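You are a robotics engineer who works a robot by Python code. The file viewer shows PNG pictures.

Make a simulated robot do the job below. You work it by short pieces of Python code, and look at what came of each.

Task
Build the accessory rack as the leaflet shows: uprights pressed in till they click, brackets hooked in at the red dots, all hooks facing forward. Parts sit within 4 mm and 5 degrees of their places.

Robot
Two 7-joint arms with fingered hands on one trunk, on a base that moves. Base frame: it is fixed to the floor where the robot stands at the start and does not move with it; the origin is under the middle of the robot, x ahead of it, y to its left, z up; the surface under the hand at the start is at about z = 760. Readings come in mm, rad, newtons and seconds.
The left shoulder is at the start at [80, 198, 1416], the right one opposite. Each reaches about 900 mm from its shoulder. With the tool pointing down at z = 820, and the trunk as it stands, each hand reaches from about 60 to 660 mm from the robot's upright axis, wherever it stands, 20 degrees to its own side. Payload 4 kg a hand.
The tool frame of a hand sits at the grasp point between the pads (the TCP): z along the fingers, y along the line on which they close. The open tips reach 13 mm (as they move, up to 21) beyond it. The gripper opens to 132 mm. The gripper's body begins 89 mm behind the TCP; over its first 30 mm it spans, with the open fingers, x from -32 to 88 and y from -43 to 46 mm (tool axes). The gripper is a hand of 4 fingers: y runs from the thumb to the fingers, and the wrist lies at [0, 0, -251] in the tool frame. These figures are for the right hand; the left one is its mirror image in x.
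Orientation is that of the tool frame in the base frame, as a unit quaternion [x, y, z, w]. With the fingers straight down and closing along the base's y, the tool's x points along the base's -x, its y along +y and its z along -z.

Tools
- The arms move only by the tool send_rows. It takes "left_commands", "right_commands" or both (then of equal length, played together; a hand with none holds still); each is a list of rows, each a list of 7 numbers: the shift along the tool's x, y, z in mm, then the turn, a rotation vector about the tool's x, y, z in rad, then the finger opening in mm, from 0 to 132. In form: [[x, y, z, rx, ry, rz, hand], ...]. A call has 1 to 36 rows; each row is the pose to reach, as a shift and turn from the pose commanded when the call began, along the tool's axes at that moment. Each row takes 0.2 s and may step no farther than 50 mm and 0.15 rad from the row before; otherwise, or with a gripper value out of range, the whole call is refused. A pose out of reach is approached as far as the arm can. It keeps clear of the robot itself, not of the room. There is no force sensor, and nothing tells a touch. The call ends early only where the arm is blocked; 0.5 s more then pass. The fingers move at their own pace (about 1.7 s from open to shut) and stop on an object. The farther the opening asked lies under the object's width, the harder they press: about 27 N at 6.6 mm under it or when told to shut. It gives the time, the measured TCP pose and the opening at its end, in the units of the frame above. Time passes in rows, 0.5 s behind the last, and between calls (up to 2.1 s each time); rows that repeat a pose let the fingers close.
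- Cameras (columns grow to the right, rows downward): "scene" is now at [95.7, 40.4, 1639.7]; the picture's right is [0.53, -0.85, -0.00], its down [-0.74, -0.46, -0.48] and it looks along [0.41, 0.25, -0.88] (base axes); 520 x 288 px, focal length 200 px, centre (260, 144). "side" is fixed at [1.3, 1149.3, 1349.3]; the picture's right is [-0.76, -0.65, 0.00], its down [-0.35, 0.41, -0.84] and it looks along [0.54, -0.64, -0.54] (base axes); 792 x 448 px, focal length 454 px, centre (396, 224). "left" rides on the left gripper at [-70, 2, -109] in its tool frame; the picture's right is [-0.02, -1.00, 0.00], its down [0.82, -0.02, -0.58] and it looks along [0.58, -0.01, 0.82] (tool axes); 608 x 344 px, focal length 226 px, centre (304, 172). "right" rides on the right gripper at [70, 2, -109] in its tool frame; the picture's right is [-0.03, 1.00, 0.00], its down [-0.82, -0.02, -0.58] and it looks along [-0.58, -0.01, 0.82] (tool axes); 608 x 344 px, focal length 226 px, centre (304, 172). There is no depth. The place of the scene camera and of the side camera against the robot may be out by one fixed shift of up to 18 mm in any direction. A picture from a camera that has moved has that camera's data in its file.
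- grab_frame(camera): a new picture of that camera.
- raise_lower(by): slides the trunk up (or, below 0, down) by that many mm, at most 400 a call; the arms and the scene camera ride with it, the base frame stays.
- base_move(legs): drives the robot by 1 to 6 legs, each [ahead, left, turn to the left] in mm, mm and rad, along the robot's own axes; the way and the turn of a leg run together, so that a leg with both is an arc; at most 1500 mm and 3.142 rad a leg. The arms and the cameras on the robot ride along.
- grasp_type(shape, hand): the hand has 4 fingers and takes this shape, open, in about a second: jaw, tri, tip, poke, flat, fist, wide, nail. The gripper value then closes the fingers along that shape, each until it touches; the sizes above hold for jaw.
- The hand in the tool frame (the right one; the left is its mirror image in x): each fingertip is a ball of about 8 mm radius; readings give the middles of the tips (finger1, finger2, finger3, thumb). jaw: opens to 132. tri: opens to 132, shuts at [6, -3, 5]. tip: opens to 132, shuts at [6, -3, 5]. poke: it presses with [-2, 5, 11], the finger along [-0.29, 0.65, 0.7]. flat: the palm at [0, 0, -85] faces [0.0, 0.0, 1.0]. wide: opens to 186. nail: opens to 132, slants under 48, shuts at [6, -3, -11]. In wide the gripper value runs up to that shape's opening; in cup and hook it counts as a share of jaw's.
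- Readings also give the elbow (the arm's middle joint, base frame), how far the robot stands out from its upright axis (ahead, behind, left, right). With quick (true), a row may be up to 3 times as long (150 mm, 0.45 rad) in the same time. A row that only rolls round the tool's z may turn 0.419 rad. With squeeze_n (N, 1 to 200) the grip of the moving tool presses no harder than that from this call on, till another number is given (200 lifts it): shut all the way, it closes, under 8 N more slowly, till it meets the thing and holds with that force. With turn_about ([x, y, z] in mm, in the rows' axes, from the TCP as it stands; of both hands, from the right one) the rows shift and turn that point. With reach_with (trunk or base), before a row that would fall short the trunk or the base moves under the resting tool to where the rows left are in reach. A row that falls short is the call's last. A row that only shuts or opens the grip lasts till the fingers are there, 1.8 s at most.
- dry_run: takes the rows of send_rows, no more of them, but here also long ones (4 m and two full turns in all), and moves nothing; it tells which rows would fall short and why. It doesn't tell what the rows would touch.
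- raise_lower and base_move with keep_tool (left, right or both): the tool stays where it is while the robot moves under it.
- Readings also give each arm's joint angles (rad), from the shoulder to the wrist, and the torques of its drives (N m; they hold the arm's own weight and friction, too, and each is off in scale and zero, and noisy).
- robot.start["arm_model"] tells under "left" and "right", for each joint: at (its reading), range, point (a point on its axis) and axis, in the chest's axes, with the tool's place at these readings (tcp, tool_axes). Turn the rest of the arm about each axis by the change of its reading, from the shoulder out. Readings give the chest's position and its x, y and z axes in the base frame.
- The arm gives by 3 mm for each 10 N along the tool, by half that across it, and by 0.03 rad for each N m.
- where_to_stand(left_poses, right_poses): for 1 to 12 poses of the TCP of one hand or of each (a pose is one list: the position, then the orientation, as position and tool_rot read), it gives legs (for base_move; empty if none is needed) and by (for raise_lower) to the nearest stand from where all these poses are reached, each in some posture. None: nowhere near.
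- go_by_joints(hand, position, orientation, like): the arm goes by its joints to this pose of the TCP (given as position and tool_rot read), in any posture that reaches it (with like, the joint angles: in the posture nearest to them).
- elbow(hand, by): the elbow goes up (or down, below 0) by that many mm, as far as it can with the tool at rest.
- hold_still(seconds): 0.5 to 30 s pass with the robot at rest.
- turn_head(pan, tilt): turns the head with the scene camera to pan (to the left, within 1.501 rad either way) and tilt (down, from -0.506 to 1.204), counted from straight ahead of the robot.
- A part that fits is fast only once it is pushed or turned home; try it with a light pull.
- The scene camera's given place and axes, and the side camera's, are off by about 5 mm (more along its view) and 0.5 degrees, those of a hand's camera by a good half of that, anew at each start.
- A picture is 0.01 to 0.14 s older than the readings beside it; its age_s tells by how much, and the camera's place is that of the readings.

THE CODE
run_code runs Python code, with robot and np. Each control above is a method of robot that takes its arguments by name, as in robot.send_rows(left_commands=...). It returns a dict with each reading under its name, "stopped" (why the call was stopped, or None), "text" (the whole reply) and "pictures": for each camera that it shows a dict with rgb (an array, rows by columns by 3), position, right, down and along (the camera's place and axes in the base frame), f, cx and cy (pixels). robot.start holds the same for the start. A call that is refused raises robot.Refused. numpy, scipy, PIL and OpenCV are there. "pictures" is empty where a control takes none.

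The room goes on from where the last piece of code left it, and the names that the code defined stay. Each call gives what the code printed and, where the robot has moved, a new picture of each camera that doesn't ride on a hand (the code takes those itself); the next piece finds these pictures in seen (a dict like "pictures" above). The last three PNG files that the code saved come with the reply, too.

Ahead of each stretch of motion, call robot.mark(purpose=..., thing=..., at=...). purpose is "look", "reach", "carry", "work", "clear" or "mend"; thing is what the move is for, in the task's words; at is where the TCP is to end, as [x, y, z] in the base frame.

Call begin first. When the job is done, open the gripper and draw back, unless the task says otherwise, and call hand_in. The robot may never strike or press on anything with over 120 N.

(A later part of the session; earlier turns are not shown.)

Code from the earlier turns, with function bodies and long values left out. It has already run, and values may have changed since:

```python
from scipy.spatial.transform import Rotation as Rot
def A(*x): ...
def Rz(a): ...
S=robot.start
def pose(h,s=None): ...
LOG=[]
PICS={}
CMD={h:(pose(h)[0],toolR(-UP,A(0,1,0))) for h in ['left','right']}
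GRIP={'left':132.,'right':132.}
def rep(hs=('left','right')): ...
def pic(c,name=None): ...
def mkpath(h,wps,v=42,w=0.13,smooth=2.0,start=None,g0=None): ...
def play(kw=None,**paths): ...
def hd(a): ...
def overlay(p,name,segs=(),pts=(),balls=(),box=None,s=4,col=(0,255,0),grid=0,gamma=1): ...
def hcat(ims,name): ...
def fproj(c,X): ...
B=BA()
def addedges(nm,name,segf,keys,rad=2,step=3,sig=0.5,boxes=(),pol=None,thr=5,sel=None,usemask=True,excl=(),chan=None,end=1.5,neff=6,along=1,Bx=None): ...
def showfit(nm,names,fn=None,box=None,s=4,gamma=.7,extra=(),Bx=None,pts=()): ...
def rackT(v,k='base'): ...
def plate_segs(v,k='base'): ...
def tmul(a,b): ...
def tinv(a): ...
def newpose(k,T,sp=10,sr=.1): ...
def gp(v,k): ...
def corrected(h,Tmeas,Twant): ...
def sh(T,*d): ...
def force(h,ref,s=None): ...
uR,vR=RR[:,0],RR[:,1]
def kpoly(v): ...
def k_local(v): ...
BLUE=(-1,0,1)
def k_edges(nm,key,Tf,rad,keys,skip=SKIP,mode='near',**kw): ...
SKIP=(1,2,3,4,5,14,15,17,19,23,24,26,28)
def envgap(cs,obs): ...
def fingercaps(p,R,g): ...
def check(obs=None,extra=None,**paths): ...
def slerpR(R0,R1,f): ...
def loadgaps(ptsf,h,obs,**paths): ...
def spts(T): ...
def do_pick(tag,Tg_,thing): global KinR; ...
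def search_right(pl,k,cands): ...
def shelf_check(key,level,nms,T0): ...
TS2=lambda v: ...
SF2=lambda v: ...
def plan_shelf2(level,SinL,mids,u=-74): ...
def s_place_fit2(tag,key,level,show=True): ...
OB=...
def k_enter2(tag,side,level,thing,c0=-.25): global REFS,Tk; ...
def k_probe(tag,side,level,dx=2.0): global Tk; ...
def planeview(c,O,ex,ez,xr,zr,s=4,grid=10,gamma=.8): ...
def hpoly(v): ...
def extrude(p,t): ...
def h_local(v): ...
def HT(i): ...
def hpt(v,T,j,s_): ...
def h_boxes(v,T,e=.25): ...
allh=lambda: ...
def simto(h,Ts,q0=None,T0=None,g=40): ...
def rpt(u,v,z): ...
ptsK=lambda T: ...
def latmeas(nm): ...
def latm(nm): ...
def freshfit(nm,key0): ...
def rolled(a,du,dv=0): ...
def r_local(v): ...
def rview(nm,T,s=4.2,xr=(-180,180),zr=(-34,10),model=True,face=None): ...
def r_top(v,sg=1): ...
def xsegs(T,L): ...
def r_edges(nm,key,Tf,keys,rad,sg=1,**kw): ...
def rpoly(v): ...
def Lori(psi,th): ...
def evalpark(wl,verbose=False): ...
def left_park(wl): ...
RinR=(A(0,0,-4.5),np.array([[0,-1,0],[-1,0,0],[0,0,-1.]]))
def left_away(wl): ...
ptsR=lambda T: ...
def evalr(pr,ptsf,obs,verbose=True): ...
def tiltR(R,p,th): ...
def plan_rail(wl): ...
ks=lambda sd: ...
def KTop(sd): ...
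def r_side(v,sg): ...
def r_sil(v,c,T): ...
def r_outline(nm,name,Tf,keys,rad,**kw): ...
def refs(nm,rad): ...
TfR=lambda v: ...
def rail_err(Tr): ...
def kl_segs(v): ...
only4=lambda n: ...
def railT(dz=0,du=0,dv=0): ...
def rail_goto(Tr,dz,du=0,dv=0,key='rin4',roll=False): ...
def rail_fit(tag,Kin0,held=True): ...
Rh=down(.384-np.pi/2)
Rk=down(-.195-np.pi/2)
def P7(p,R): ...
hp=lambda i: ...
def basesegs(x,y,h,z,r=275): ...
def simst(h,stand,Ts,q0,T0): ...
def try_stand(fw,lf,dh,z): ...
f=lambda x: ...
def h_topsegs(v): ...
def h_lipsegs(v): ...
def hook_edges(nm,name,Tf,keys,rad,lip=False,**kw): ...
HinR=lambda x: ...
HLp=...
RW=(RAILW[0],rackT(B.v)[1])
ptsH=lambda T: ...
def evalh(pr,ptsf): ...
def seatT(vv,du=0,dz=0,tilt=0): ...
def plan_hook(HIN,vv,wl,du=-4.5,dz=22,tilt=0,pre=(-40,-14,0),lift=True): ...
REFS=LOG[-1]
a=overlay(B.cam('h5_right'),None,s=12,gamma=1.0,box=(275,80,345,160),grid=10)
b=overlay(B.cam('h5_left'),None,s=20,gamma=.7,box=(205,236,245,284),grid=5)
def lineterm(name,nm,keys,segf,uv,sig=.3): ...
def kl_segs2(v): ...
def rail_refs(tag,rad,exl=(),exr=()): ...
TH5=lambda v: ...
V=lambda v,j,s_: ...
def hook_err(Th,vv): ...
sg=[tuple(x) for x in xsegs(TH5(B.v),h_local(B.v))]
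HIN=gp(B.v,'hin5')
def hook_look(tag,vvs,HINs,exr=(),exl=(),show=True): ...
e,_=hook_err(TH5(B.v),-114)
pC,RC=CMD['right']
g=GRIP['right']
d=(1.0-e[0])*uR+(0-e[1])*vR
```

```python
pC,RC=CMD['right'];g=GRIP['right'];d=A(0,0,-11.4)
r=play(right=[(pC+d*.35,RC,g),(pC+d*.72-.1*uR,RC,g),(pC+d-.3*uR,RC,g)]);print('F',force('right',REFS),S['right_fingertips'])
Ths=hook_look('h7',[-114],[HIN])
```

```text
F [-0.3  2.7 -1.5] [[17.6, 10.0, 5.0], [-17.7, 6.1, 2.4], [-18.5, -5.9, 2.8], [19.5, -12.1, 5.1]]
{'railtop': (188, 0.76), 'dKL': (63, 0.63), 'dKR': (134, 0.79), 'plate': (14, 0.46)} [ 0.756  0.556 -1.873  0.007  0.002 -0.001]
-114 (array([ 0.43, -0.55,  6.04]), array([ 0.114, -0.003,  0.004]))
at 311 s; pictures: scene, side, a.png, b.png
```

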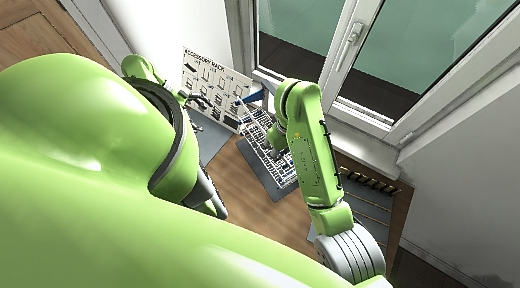

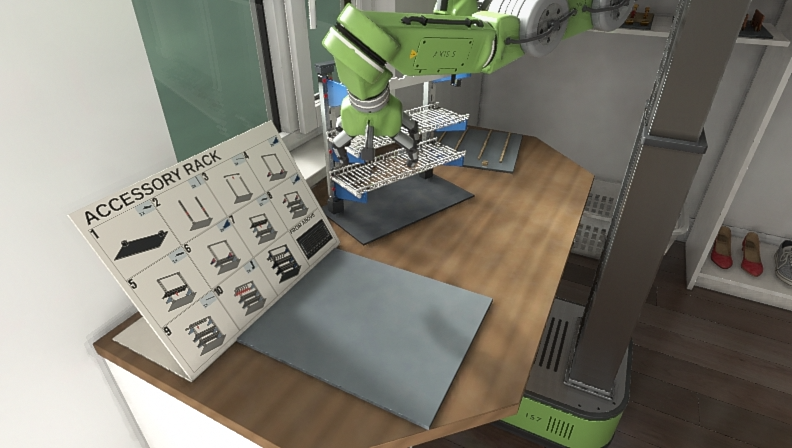

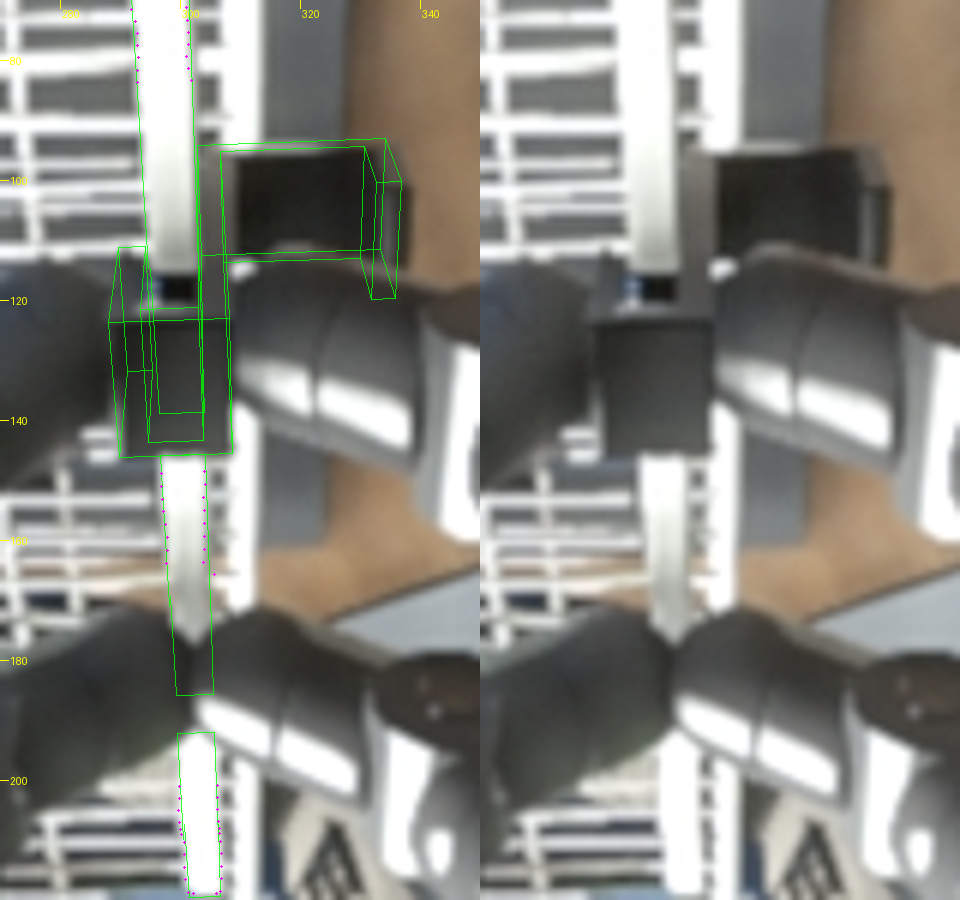

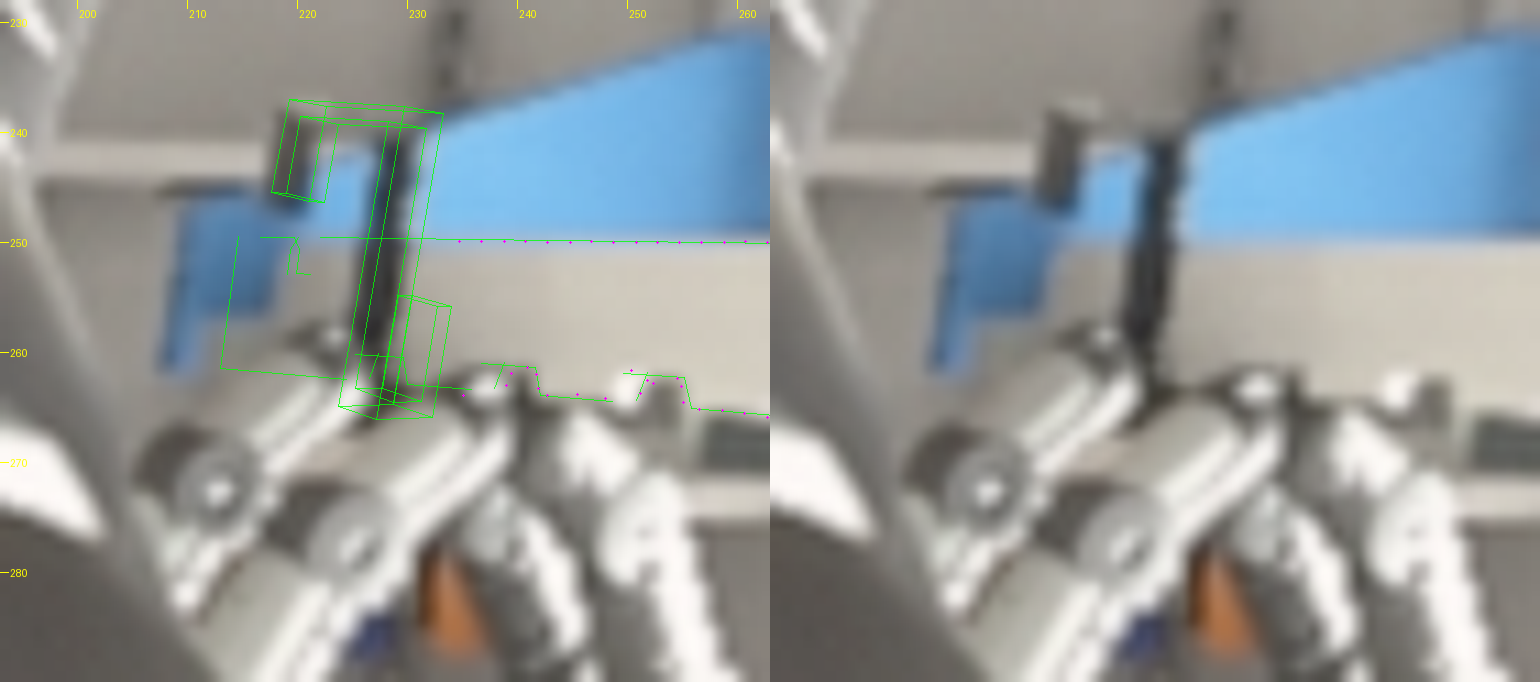

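```python
HZ=826.8
def hp(i): x=B.v['hrow'];return A(x[0],x[1],HZ)+Rz(x[3])@A(0,(i-3)*x[4],0)
def plan_back(ic,wl,up=30,pre=()):
    p0,R0=CMD['right'];Tv=(hp(ic)+A(0,0,40),Rh);first=list(pre);st_=first[-1][:2]
    w=[dict(p=st_[0]+A(0,0,up),v=18)]+[dict(p=A(*x[:3]),R=tiltR(slerpR(Rk,Rh,x[3]),A(*x[:3]),x[4])) for x in wl]+[dict(p=Tv[0]+A(0,0,14)-hd(.384)*12,R=Rh),dict(p=Tv[0],R=Rh,g=26,v=20)]
    return first+mkpath('right',w,v=44,smooth=1.6,start=st_,g0=first[-1][2])
pC,RC=CMD['right'];g=GRIP['right']
pre=[(pC+A(0,0,-1.2)+.3*vR,RC,g),(pC+A(0,0,-1.4)+.3*vR,RC,14),(pC+A(0,0,-1.4)+.3*vR,RC,24)]
pr=plan_back(4.5,[(565,190,1142,.15,.2),(680,70,1030,.6,.08)],pre=pre)
print([round(envgap(fingercaps(*x),OB[:-3])) for x in pr]);o=check(OB,right=pr)
```

```text
[0, 4, 9, 9, 15, 20, 22, 21, 27, 34, 52, 73, 94, 107, 119, 91, 60, 34, 18, 13]
{'arms': (140, 1), 'right': {'col': 49, 'env': 73, 'fing': (0, 0), 'm': 0.08, 'q6': 1.77, 'q': [-0.09, 0.26, 0.62, 0.58, 2.59, 1.77, -0.6]}}
dry 20 rows: every row is in reach
at 311 s; pictures: scene, side
```

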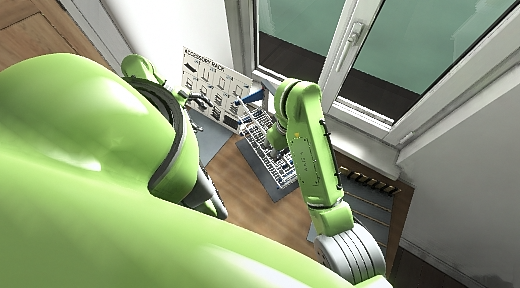

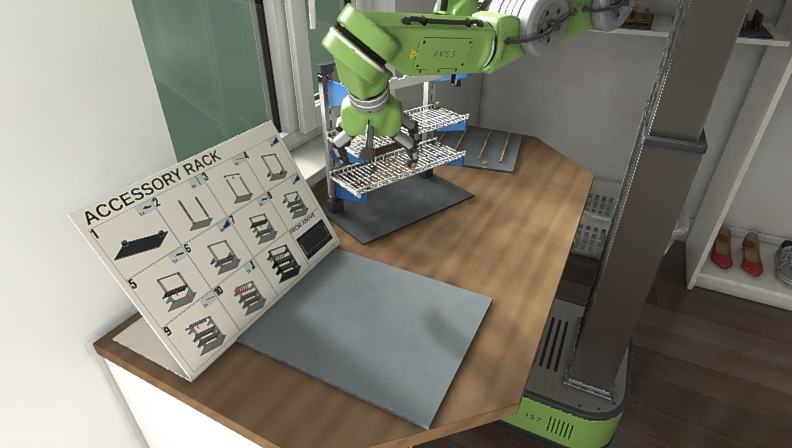

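```python
robot.mark(purpose='clear',thing='first hook',at=(pC+A(0,0,30)).tolist())
r=play(right=pr[:3]);print(S['right_fingertips'])
Ths=hook_look('h8',[-114],[tmul(tinv(pose('right')),sh(gp(B.v,'RAILM'),0,-114,-1.4))],show=False)
sg=[tuple(x) for x in xsegs(sh(gp(B.v,'RAILM'),0,-114,-1.4),h_local(B.v))];bx=(193,228,263,290)
hcat([showfit('h8_right',['railtop'],None,s=6,gamma=.9,box=(270,70,350,220),extra=sg),overlay(B.cam('h8_right'),None,s=6,gamma=.8,box=(270,70,350,220))],'a.png')
hcat([showfit('h8_left',['rail'],None,s=11,gamma=.7,box=bx,extra=sg),overlay(B.cam('h8_left'),None,s=11,gamma=.7,box=bx)],'b.png')
```

```text
[[18.7, 19.9, 4.3], [-17.4, 19.1, 4.7], [-18.6, -19.4, 5.5], [19.9, -20.1, 4.9]]
{'railtop': (215, 0.67), 'dKL': (70, 0.66), 'dKR': (127, 0.79), 'plate': (18, 0.74)} [ 0.616 -0.569 -1.538  0.007  0.002  0.001]
-114 (array([ 0.47, -0.78, -1.85]), array([0.007, 0.004, 0.002]))
at 313 s; pictures: scene, side, a.png, b.png
```

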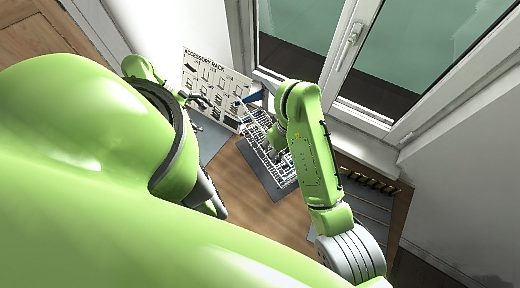

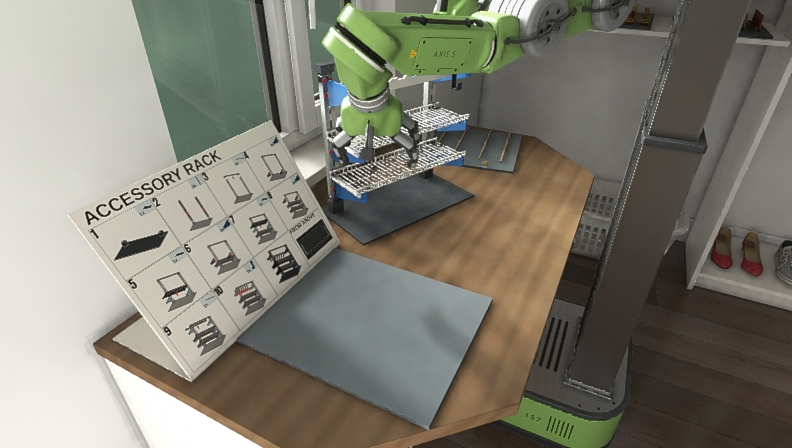

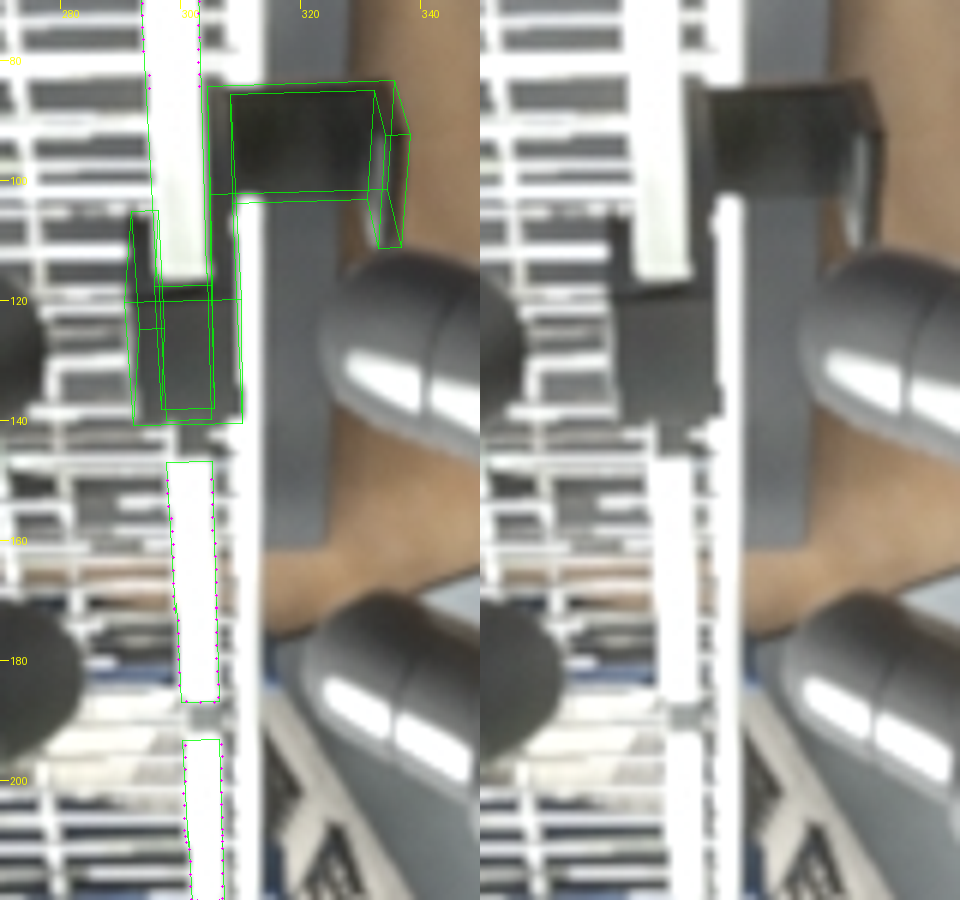

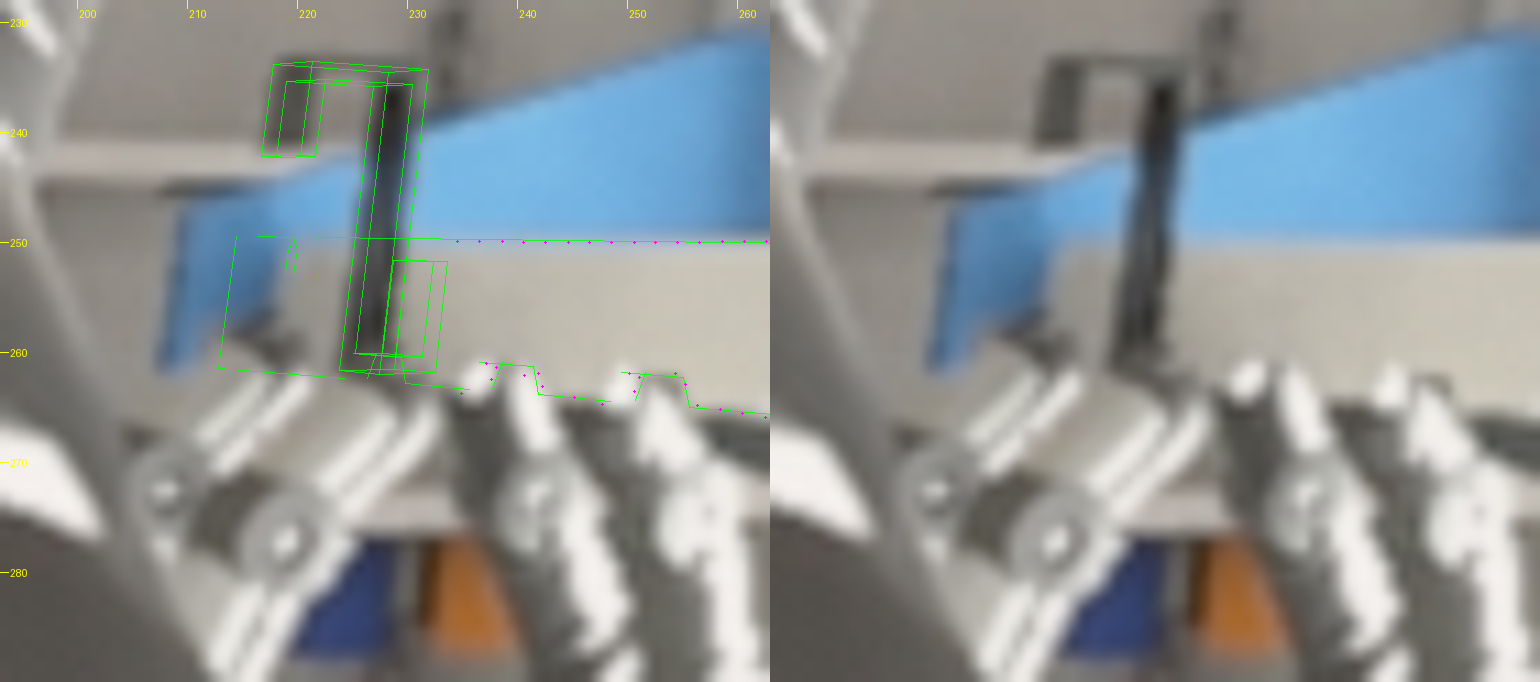

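```python
def pair_fit(tag,ij):
    nm=tag+'_right';pic('right',nm);B.usepic(nm);ks_=[]
    for i in ij:
        k='HP%d'%i;newpose(k,(hp(i),Rz(.384)),1.5,.012);B.sg[k][2]=.3;ks_.append(k)
    for rad in(3,2,1.5,1.2):
        for k in ks_: hook_edges(nm,k,lambda v,k=k:gp(v,k),[k],rad)
        B.solve(free=ks_,iters=6,verbose=rad<1.3,only=lambda n:n.startswith('HP') and n.endswith(nm))
    B.pr(*ks_);a,b=[gp(B.v,k)[0] for k in ks_];print('spacing',np.linalg.norm(a-b).round(2),'heading',(np.arctan2(*(b-a)[1::-1])-np.pi/2).round(3))
    showfit(nm,ks_,'a.png',s=6,gamma=.55,box=(240,0,380,200))
    return a,b
robot.mark(purpose='reach',thing='second and third hooks',at=(hp(4.5)-A(0,0,1.5)).tolist())
r=play(right=pr[3:]);rep()
a,b=pair_fit('i1',(4,5))
pic('left','i1_left');overlay(B.cam('i1_left'),'b.png',s=7,gamma=.8,box=(190,220,400,300))
```

```text
left at [ 490.8  606.3 1030.5] off [0.1 1.2 0.2] rot off [-0.002  0.    -0.002] w 98.7 q [ 1.09 -0.02  1.28  0.42  1.82 -2.87 -2.4 ]
right at [858.8  43.9 865.9] off [ 0.1  1.8 -0.9] rot off [-0.003  0.002  0.   ] w 26.3 q [-0.09  0.25  0.66  0.56  2.59  1.78 -0.6 ]
t 316.6 stand [ 264.6     50.1      0.245 1419.3  ]
{'HP4@i1_right': 0.35, 'HP5@i1_right': 0.54}
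HP4 [-0.9349  0.4818 -0.017  -0.0024 -0.0013 -0.0046] +- [0.086  0.1255 0.2939 0.0115 0.0119 0.01  ]
HP5 [-0.319  -0.0489 -0.0783 -0.0021  0.0001 -0.0013] +- [0.1191 0.2022 0.2951 0.0114 0.0118 0.0108]
spacing 36.74 heading 0.374
at 317 s; pictures: scene, side, a.png, b.png
```

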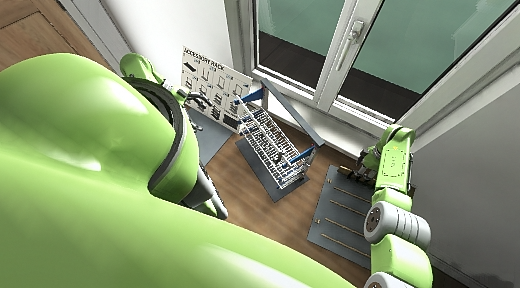

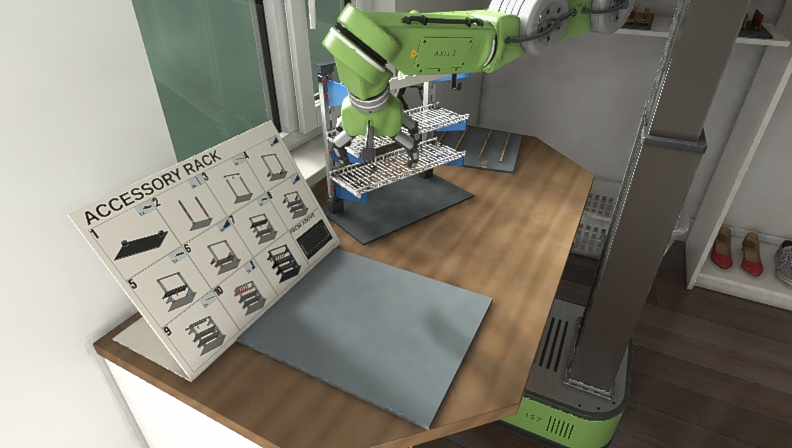

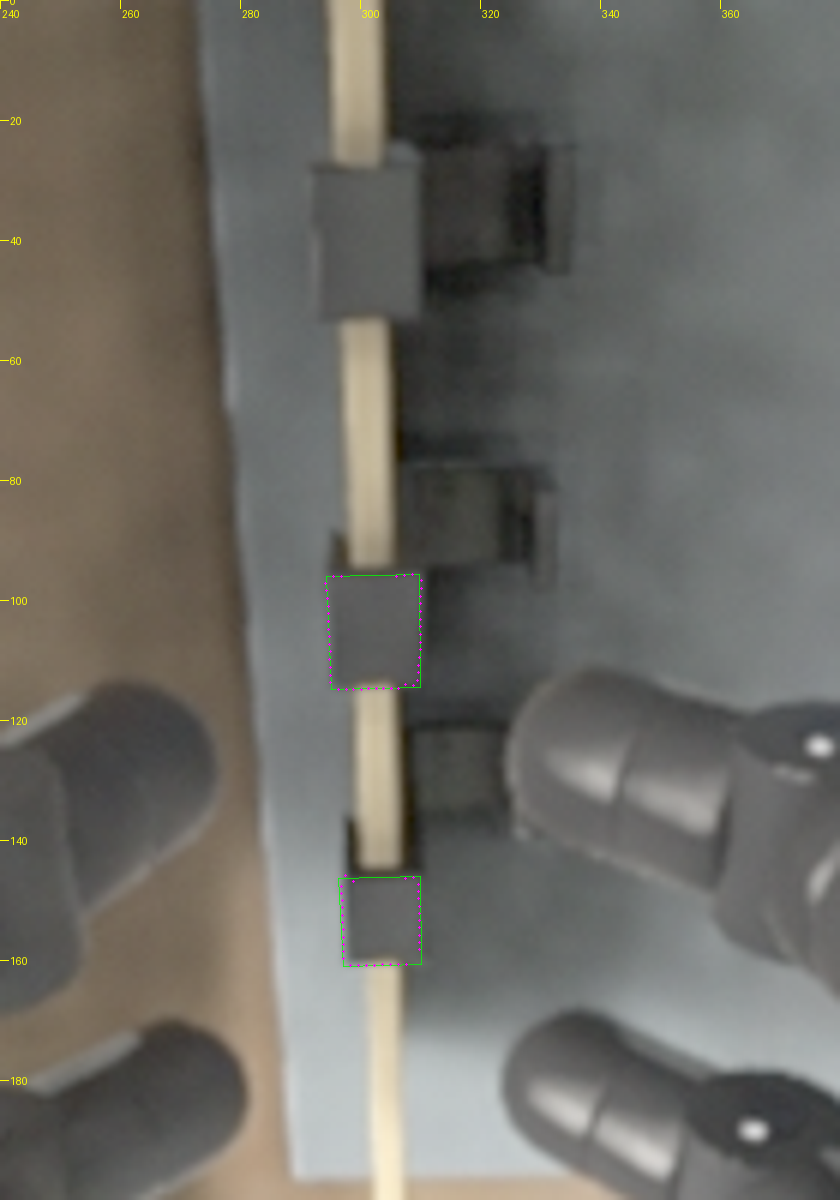

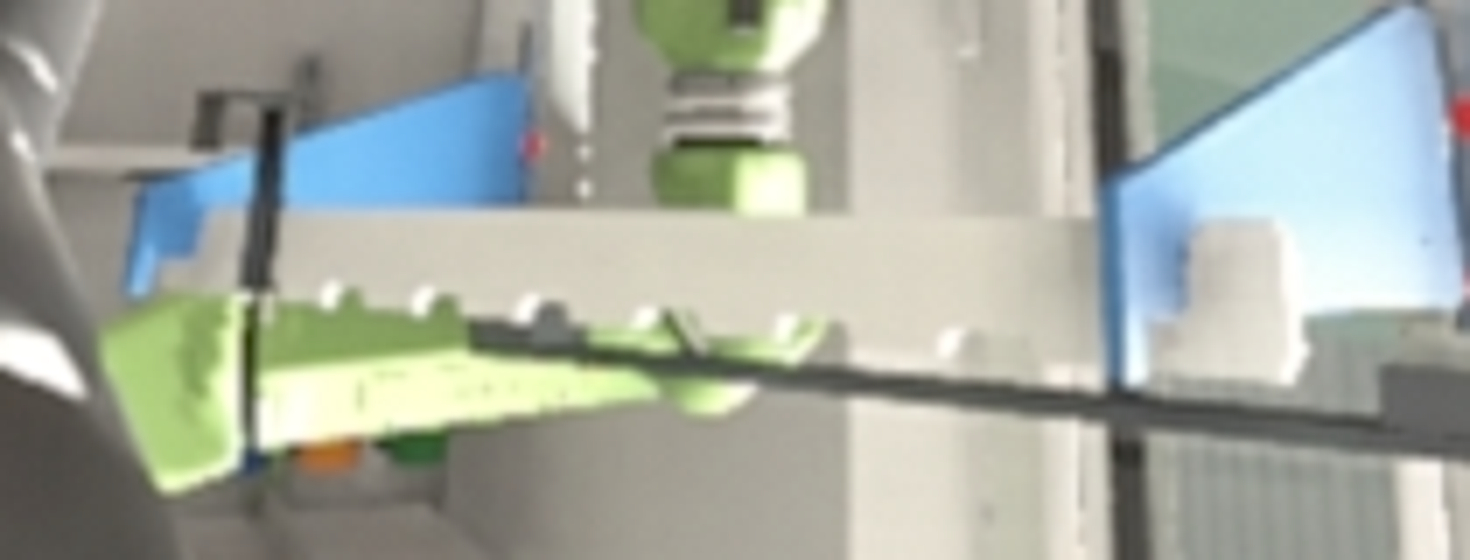

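```python
def pair_pick(tag0,tag,a,b):
    Tg=tmul(((a+b)/2,Rz(.382)),tinv((A(.2,-.2,-1.0),RinR[1])));T1=corrected('right',B.tool(tag0+'_right'),Tg);T1=(T1[0],slerpR(T1[1],Tg[1],.5))
    pr=mkpath('right',[dict(p=T1[0]+A(0,0,20),R=T1[1],v=22),dict(p=T1[0],R=T1[1],v=16,g=24)],smooth=1.2)+[(*T1,g) for g in(24,14,6,6,6)]
    o=check(OB,right=pr)
    if not o['ok']: return
    r=play(right=pr,kw=dict(squeeze_n=14));rep(('right',));print(S['right_fingertips'])
    nm=tag+'_right';pic('right',nm);B.usepic(nm);out=[]
    for j,p in enumerate((a,b)):
        k='hin%s%d'%(tag,j);newpose(k,tmul(tinv(B.tool(nm)),(p,Rz(.382))),1.5,.012);B.sg[k][2]=.5
        for rad in(3,2,1.5,1.2):
            hook_edges(nm,k,lambda v,k=k:tmul(B.tool(nm,v),gp(v,k)),[k],rad);B.solve(free=[k],iters=5,verbose=False)
        out.append(gp(B.v,k));print(out[-1][0].round(2),Rot.from_matrix(RinR[1].T@out[-1][1]).as_rotvec().round(3))
    hcat([showfit(nm,['hin%s%d'%(tag,j) for j in(0,1)],None,s=6,gamma=.55,box=(250,70,370,220)),overlay(B.cam(nm),None,s=6,gamma=.5,box=(250,70,370,220))],'a.png')
    return out
HINS=pair_pick('i1','i2',a,b)
```

```text
{'arms': (267, 0), 'right': {'col': 114, 'env': 59, 'fing': (-8, 1), 'm': 0.2, 'q6': 1.62, 'q': [-0.09, 0.34, 0.51, 0.51, 2.66, 1.62, -0.53]}}
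dry 9 rows: every row is in reach
right at [857.7  41.1 825.9] off [-0.1 -0.6 -0. ] rot off [-0.001  0.003 -0.001] w 12.4 q [-0.09  0.33  0.51  0.52  2.66  1.63 -0.54]
t 319.5 stand [ 265.      50.2      0.245 1419.3  ]
[[17.9, 10.6, 3.0], [-17.1, 11.1, 4.0], [-17.5, -10.9, 4.4], [18.7, -11.0, 3.9]]
[17.36 -0.54 -0.87] [-0.008  0.001 -0.016]
[-19.63  -0.27  -0.88] [-0.01   0.    -0.003]
at 319 s; pictures: scene, side, a.png
```

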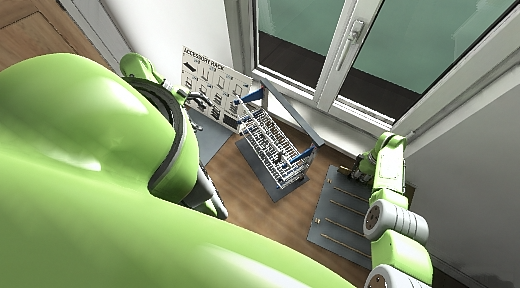

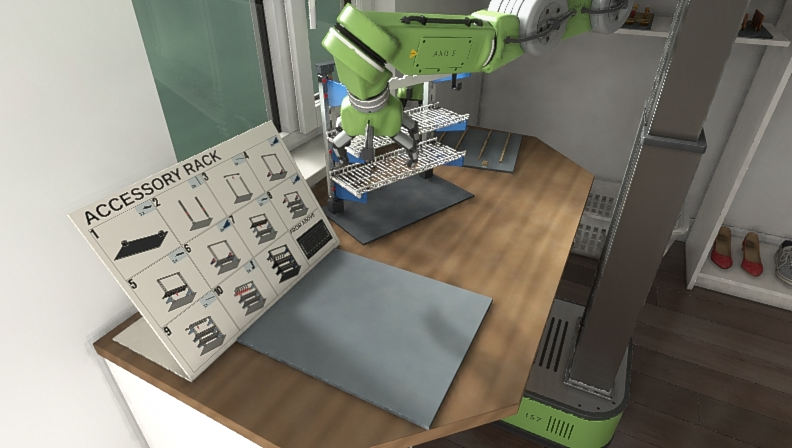

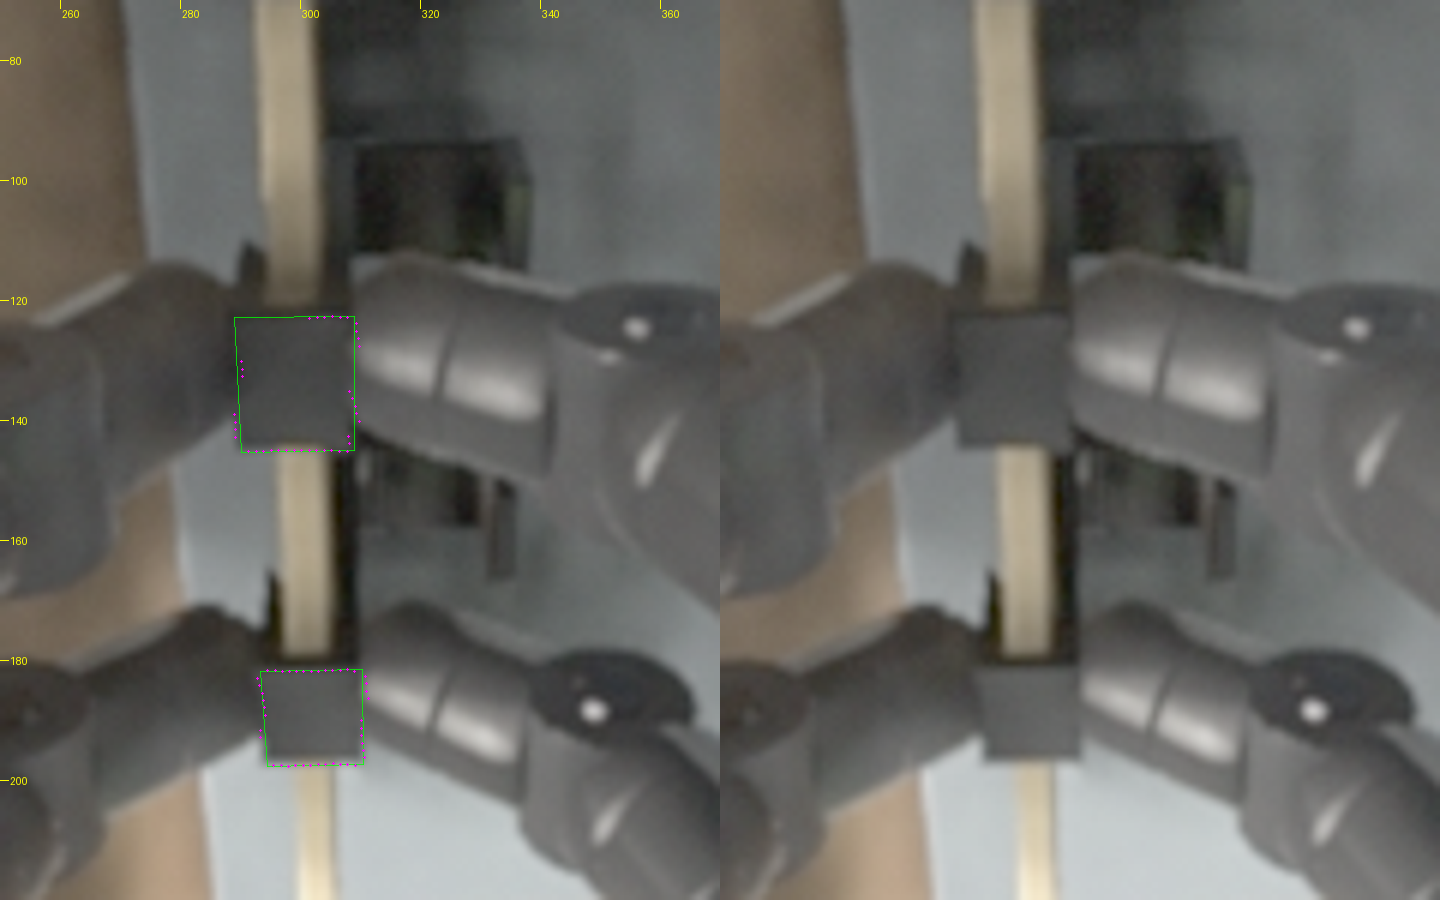

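```python
def hookbox(v0,v1): b=OB[3];return (b[0],b[1],(-138,v0-8,282),(-108,v1+7,332))
OB.insert(6,hookbox(-114,-114))
def pairframe(HINS): return ((HINS[0][0]+HINS[1][0])/2,RinR[1])
HP_=pairframe(HINS);ptsP=lambda T:np.concatenate([xsegs(tmul(T,H),HLp) for H in HINS])
RW=(gp(B.v,'RAILM')[0],rackT(B.v)[1])
pr=plan_hook(HP_,95,[(565,80,990,.6,0),(492,195,1085,.95,.03),(530,340,1122,1,0)],pre=(-36,-18,2),dz=21);evalh(pr,ptsP);o=check(OB,right=pr);loadgaps(ptsP,'right',OB[:-3],right=pr)
```

```text
26 load [0, 0, 0, 0, 2, 34, 71, 107, 103, 99, 100, 94, 75, 51, 42, 32, 30, 26, 28, 43, 40, 36, 29, 14, 2, 0] 
  fing [-8, -8, -4, 3, 20, 42, 76, 110, 100, 90, 91, 90, 75, 47, 22, 10, 8, 10, 21, 30, 27, 24, 18, 7, 4, 4] 
  m 0.04 16 err 0.0 col 47
{'arms': (90, 21), 'right': {'col': 47, 'env': 54, 'fing': (-8, 0), 'm': 0.04, 'q6': 1.64, 'q': [-0.98, 1.14, 0.18, 0.46, 2.35, 2.23, 0.62]}}
dry 26 rows: every row is in reach
load-env [0, 0, 0, 0, 2, 34, 71, 107, 103, 99, 100, 94, 75, 51, 42, 32, 30, 26, 28, 43, 40, 36, 29, 14, 2, 0]
load-arm [653, 650, 646, 639, 617, 579, 538, 499, 458, 417, 379, 340, 300, 264, 227, 201, 189, 182, 176, 174, 148, 126, 118, 126, 126, 126]
at 319 s; pictures: scene, side
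```

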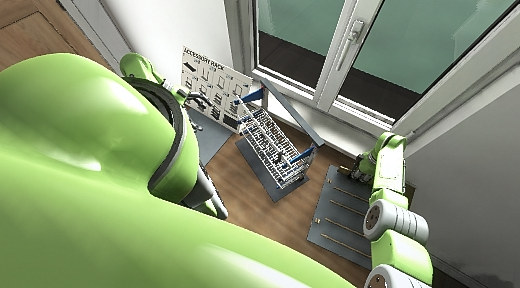

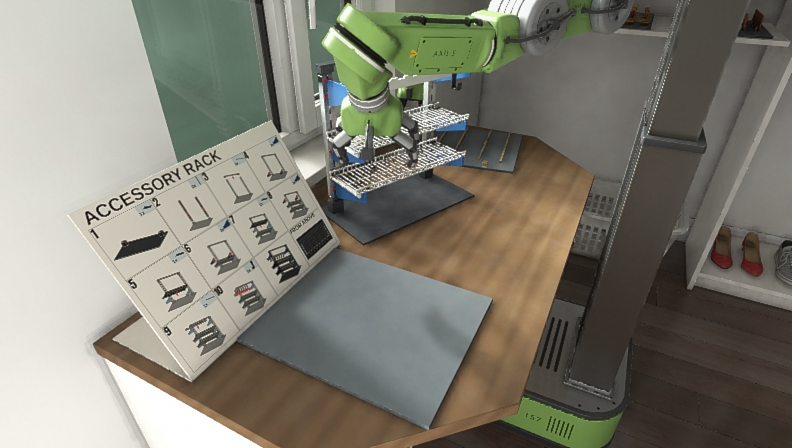

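```python
WL2=[(560,75,995,.6,.03),(482,195,1105,.95,.13),(522,335,1124,1,.04)]
pr=plan_hook(HP_,95,WL2,pre=(-36,-18,2),dz=22);evalh(pr,ptsP);o=check(OB,right=pr)
fg=[round(envgap(fingercaps(*x),OB[:-3])) for x in pr]
if o['ok'] and min(fg[5:-3])>=14:
    robot.mark(purpose='carry',thing='second and third hooks',at=tmul(seatT(95),tinv(HP_))[0].tolist())
    r=play(right=pr);rep();REFS=LOG[-1];print(S['right_fingertips'])
    Ths=hook_look('i3',[76,114],HINS,exr=[(280,140,345,200)],exl=[(285,228,345,290)])
```

```text
27 load [0, 0, 0, 0, 0, 32, 67, 104, 108, 103, 104, 103, 90, 65, 55, 45, 41, 38, 34, 37, 48, 42, 37, 28, 14, 2, 1] 
  fing [-8, -8, -4, 2, 19, 41, 73, 108, 105, 95, 96, 99, 92, 66, 43, 31, 21, 20, 21, 32, 34, 30, 26, 19, 8, 5, 5] 
  m 0.09 17 err 0.0 col 47
{'arms': (91, 22), 'right': {'col': 47, 'env': 63, 'fing': (-8, 0), 'm': 0.09, 'q6': 1.64, 'q': [-0.98, 1.14, 0.22, 0.41, 2.36, 2.21, 0.64]}}
dry 27 rows: every row is in reach
left at [ 491.4  606.6 1030.3] off [0.7 1.5 0. ] rot off [-0.002  0.001  0.001] w 98.7 q [ 1.09 -0.02  1.25  0.47  1.84 -2.88 -2.38]
right at [ 605.4  470.1 1120.1] off [ 1.   0.2 -0.4] rot off [-0.001  0.002 -0.002] w 12.4 q [-0.98  1.08  0.32  0.34  2.39  2.17  0.66]
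t 325.7 stand [ 264.1     54.       0.245 1425.4  ]
[[17.9, 10.6, 3.0], [-17.1, 11.1, 4.0], [-17.5, -10.9, 4.4], [18.7, -11.0, 3.9]]
{'railtop': (104, 0.5), 'dKL': (24, 0.34), 'plate': (20, 0.14)} [ 0.065 -0.645  0.245  0.002  0.002 -0.   ]
76 (array([-3.29, -0.02, 21.58]), array([-0.007,  0.006, -0.02 ]))
114 (array([-3.41, -1.02, 21.63]), array([-0.009,  0.005, -0.007]))
at 326 s; pictures: scene, side, a.png, b.png
```

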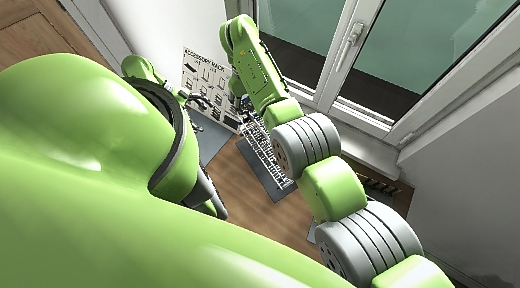

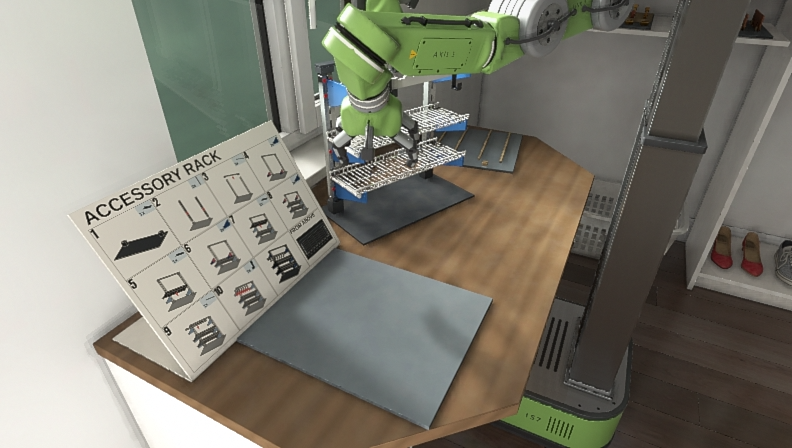

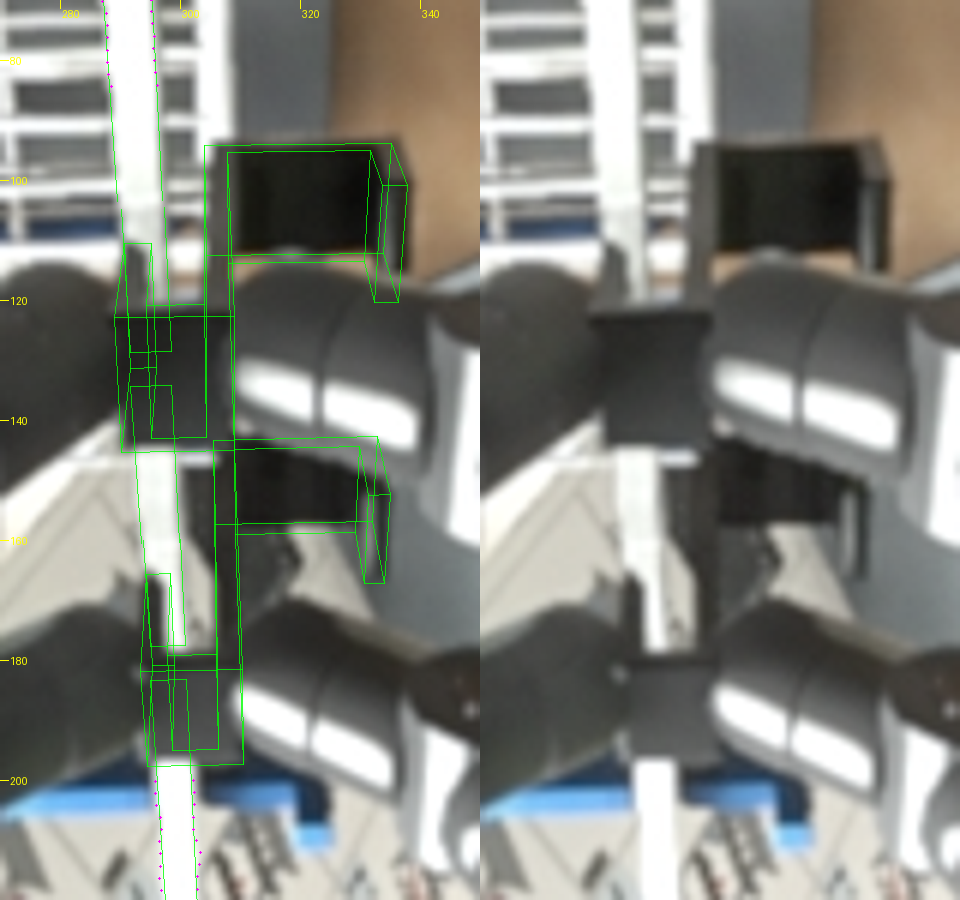

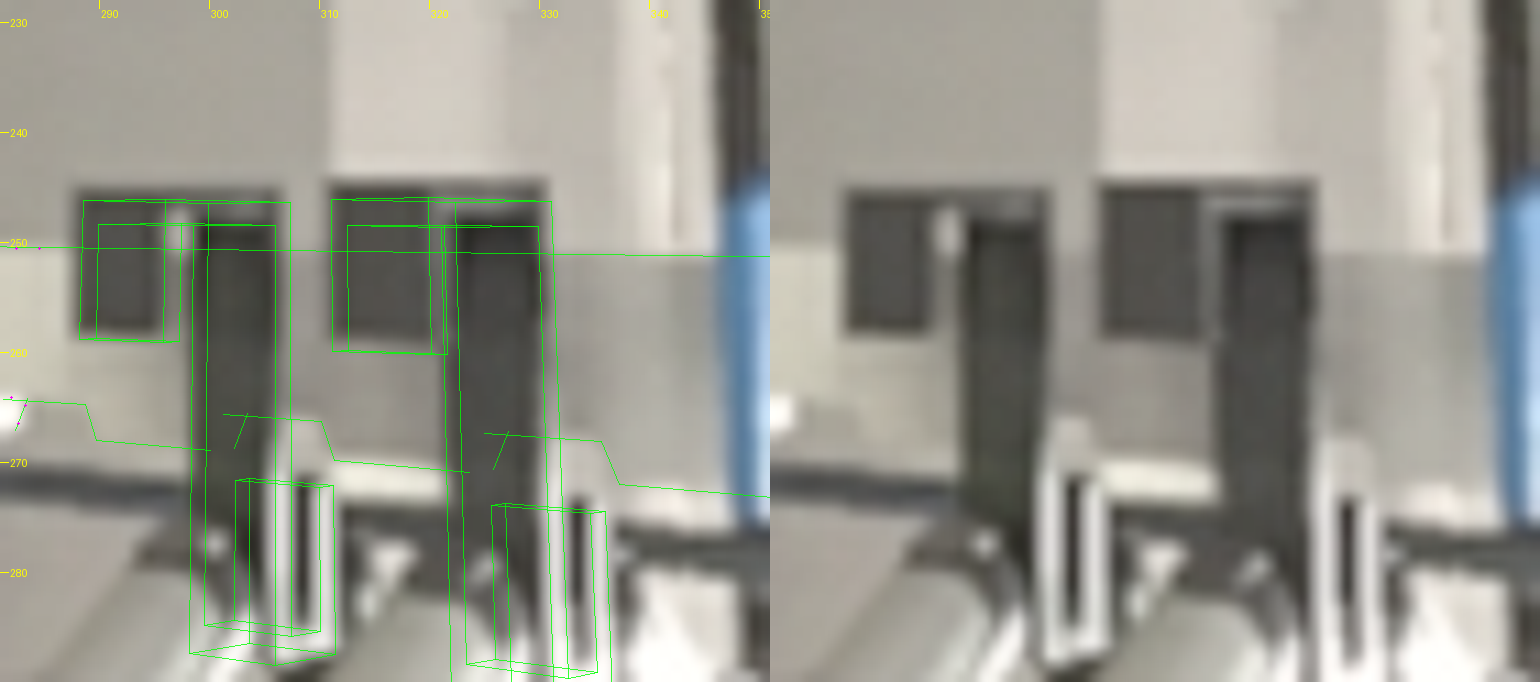

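```python
def pair_in(Ths,vvs,zb=0,u0=1.1,dv=0):
    e=np.mean([hook_err(T,vv)[0] for T,vv in zip(Ths,vvs)],0)+A(0,0,zb);pC,RC=CMD['right'];g=GRIP['right']
    d=(u0-e[0])*uR+(dv-e[1])*vR;z=lambda t:A(0,0,t-e[2])
    r=play(right=[(pC+d*.7+z(e[2]-.5),RC,g),(pC+d+z(e[2]-1.8),RC,g),(pC+d+z(16),RC,g),(pC+d+z(12),RC,g)]);print('F',force('right',REFS),S['right_fingertips'])
pair_in(Ths,[76,114],zb=-1,dv=-.1)
Ths=hook_look('i4',[76,114],HINS,exr=[(280,140,345,200)],exl=[(285,228,345,290)])
```

```text
F [-0.4  0.7 -0.3] [[17.9, 10.6, 3.0], [-17.1, 11.1, 4.0], [-17.5, -10.9, 4.4], [18.7, -11.0, 3.9]]
{'railtop': (104, 0.44), 'dKL': (34, 0.52), 'plate': (19, 0.2)} [ 0.655 -0.847 -0.333  0.001  0.001  0.001]
76 (array([ 0.18,  0.  , 13.13]), array([-0.008,  0.006, -0.018]))
114 (array([ 0.  , -1.01, 13.16]), array([-0.009,  0.005, -0.005]))
at 327 s; pictures: scene, side, a.png, b.png
```

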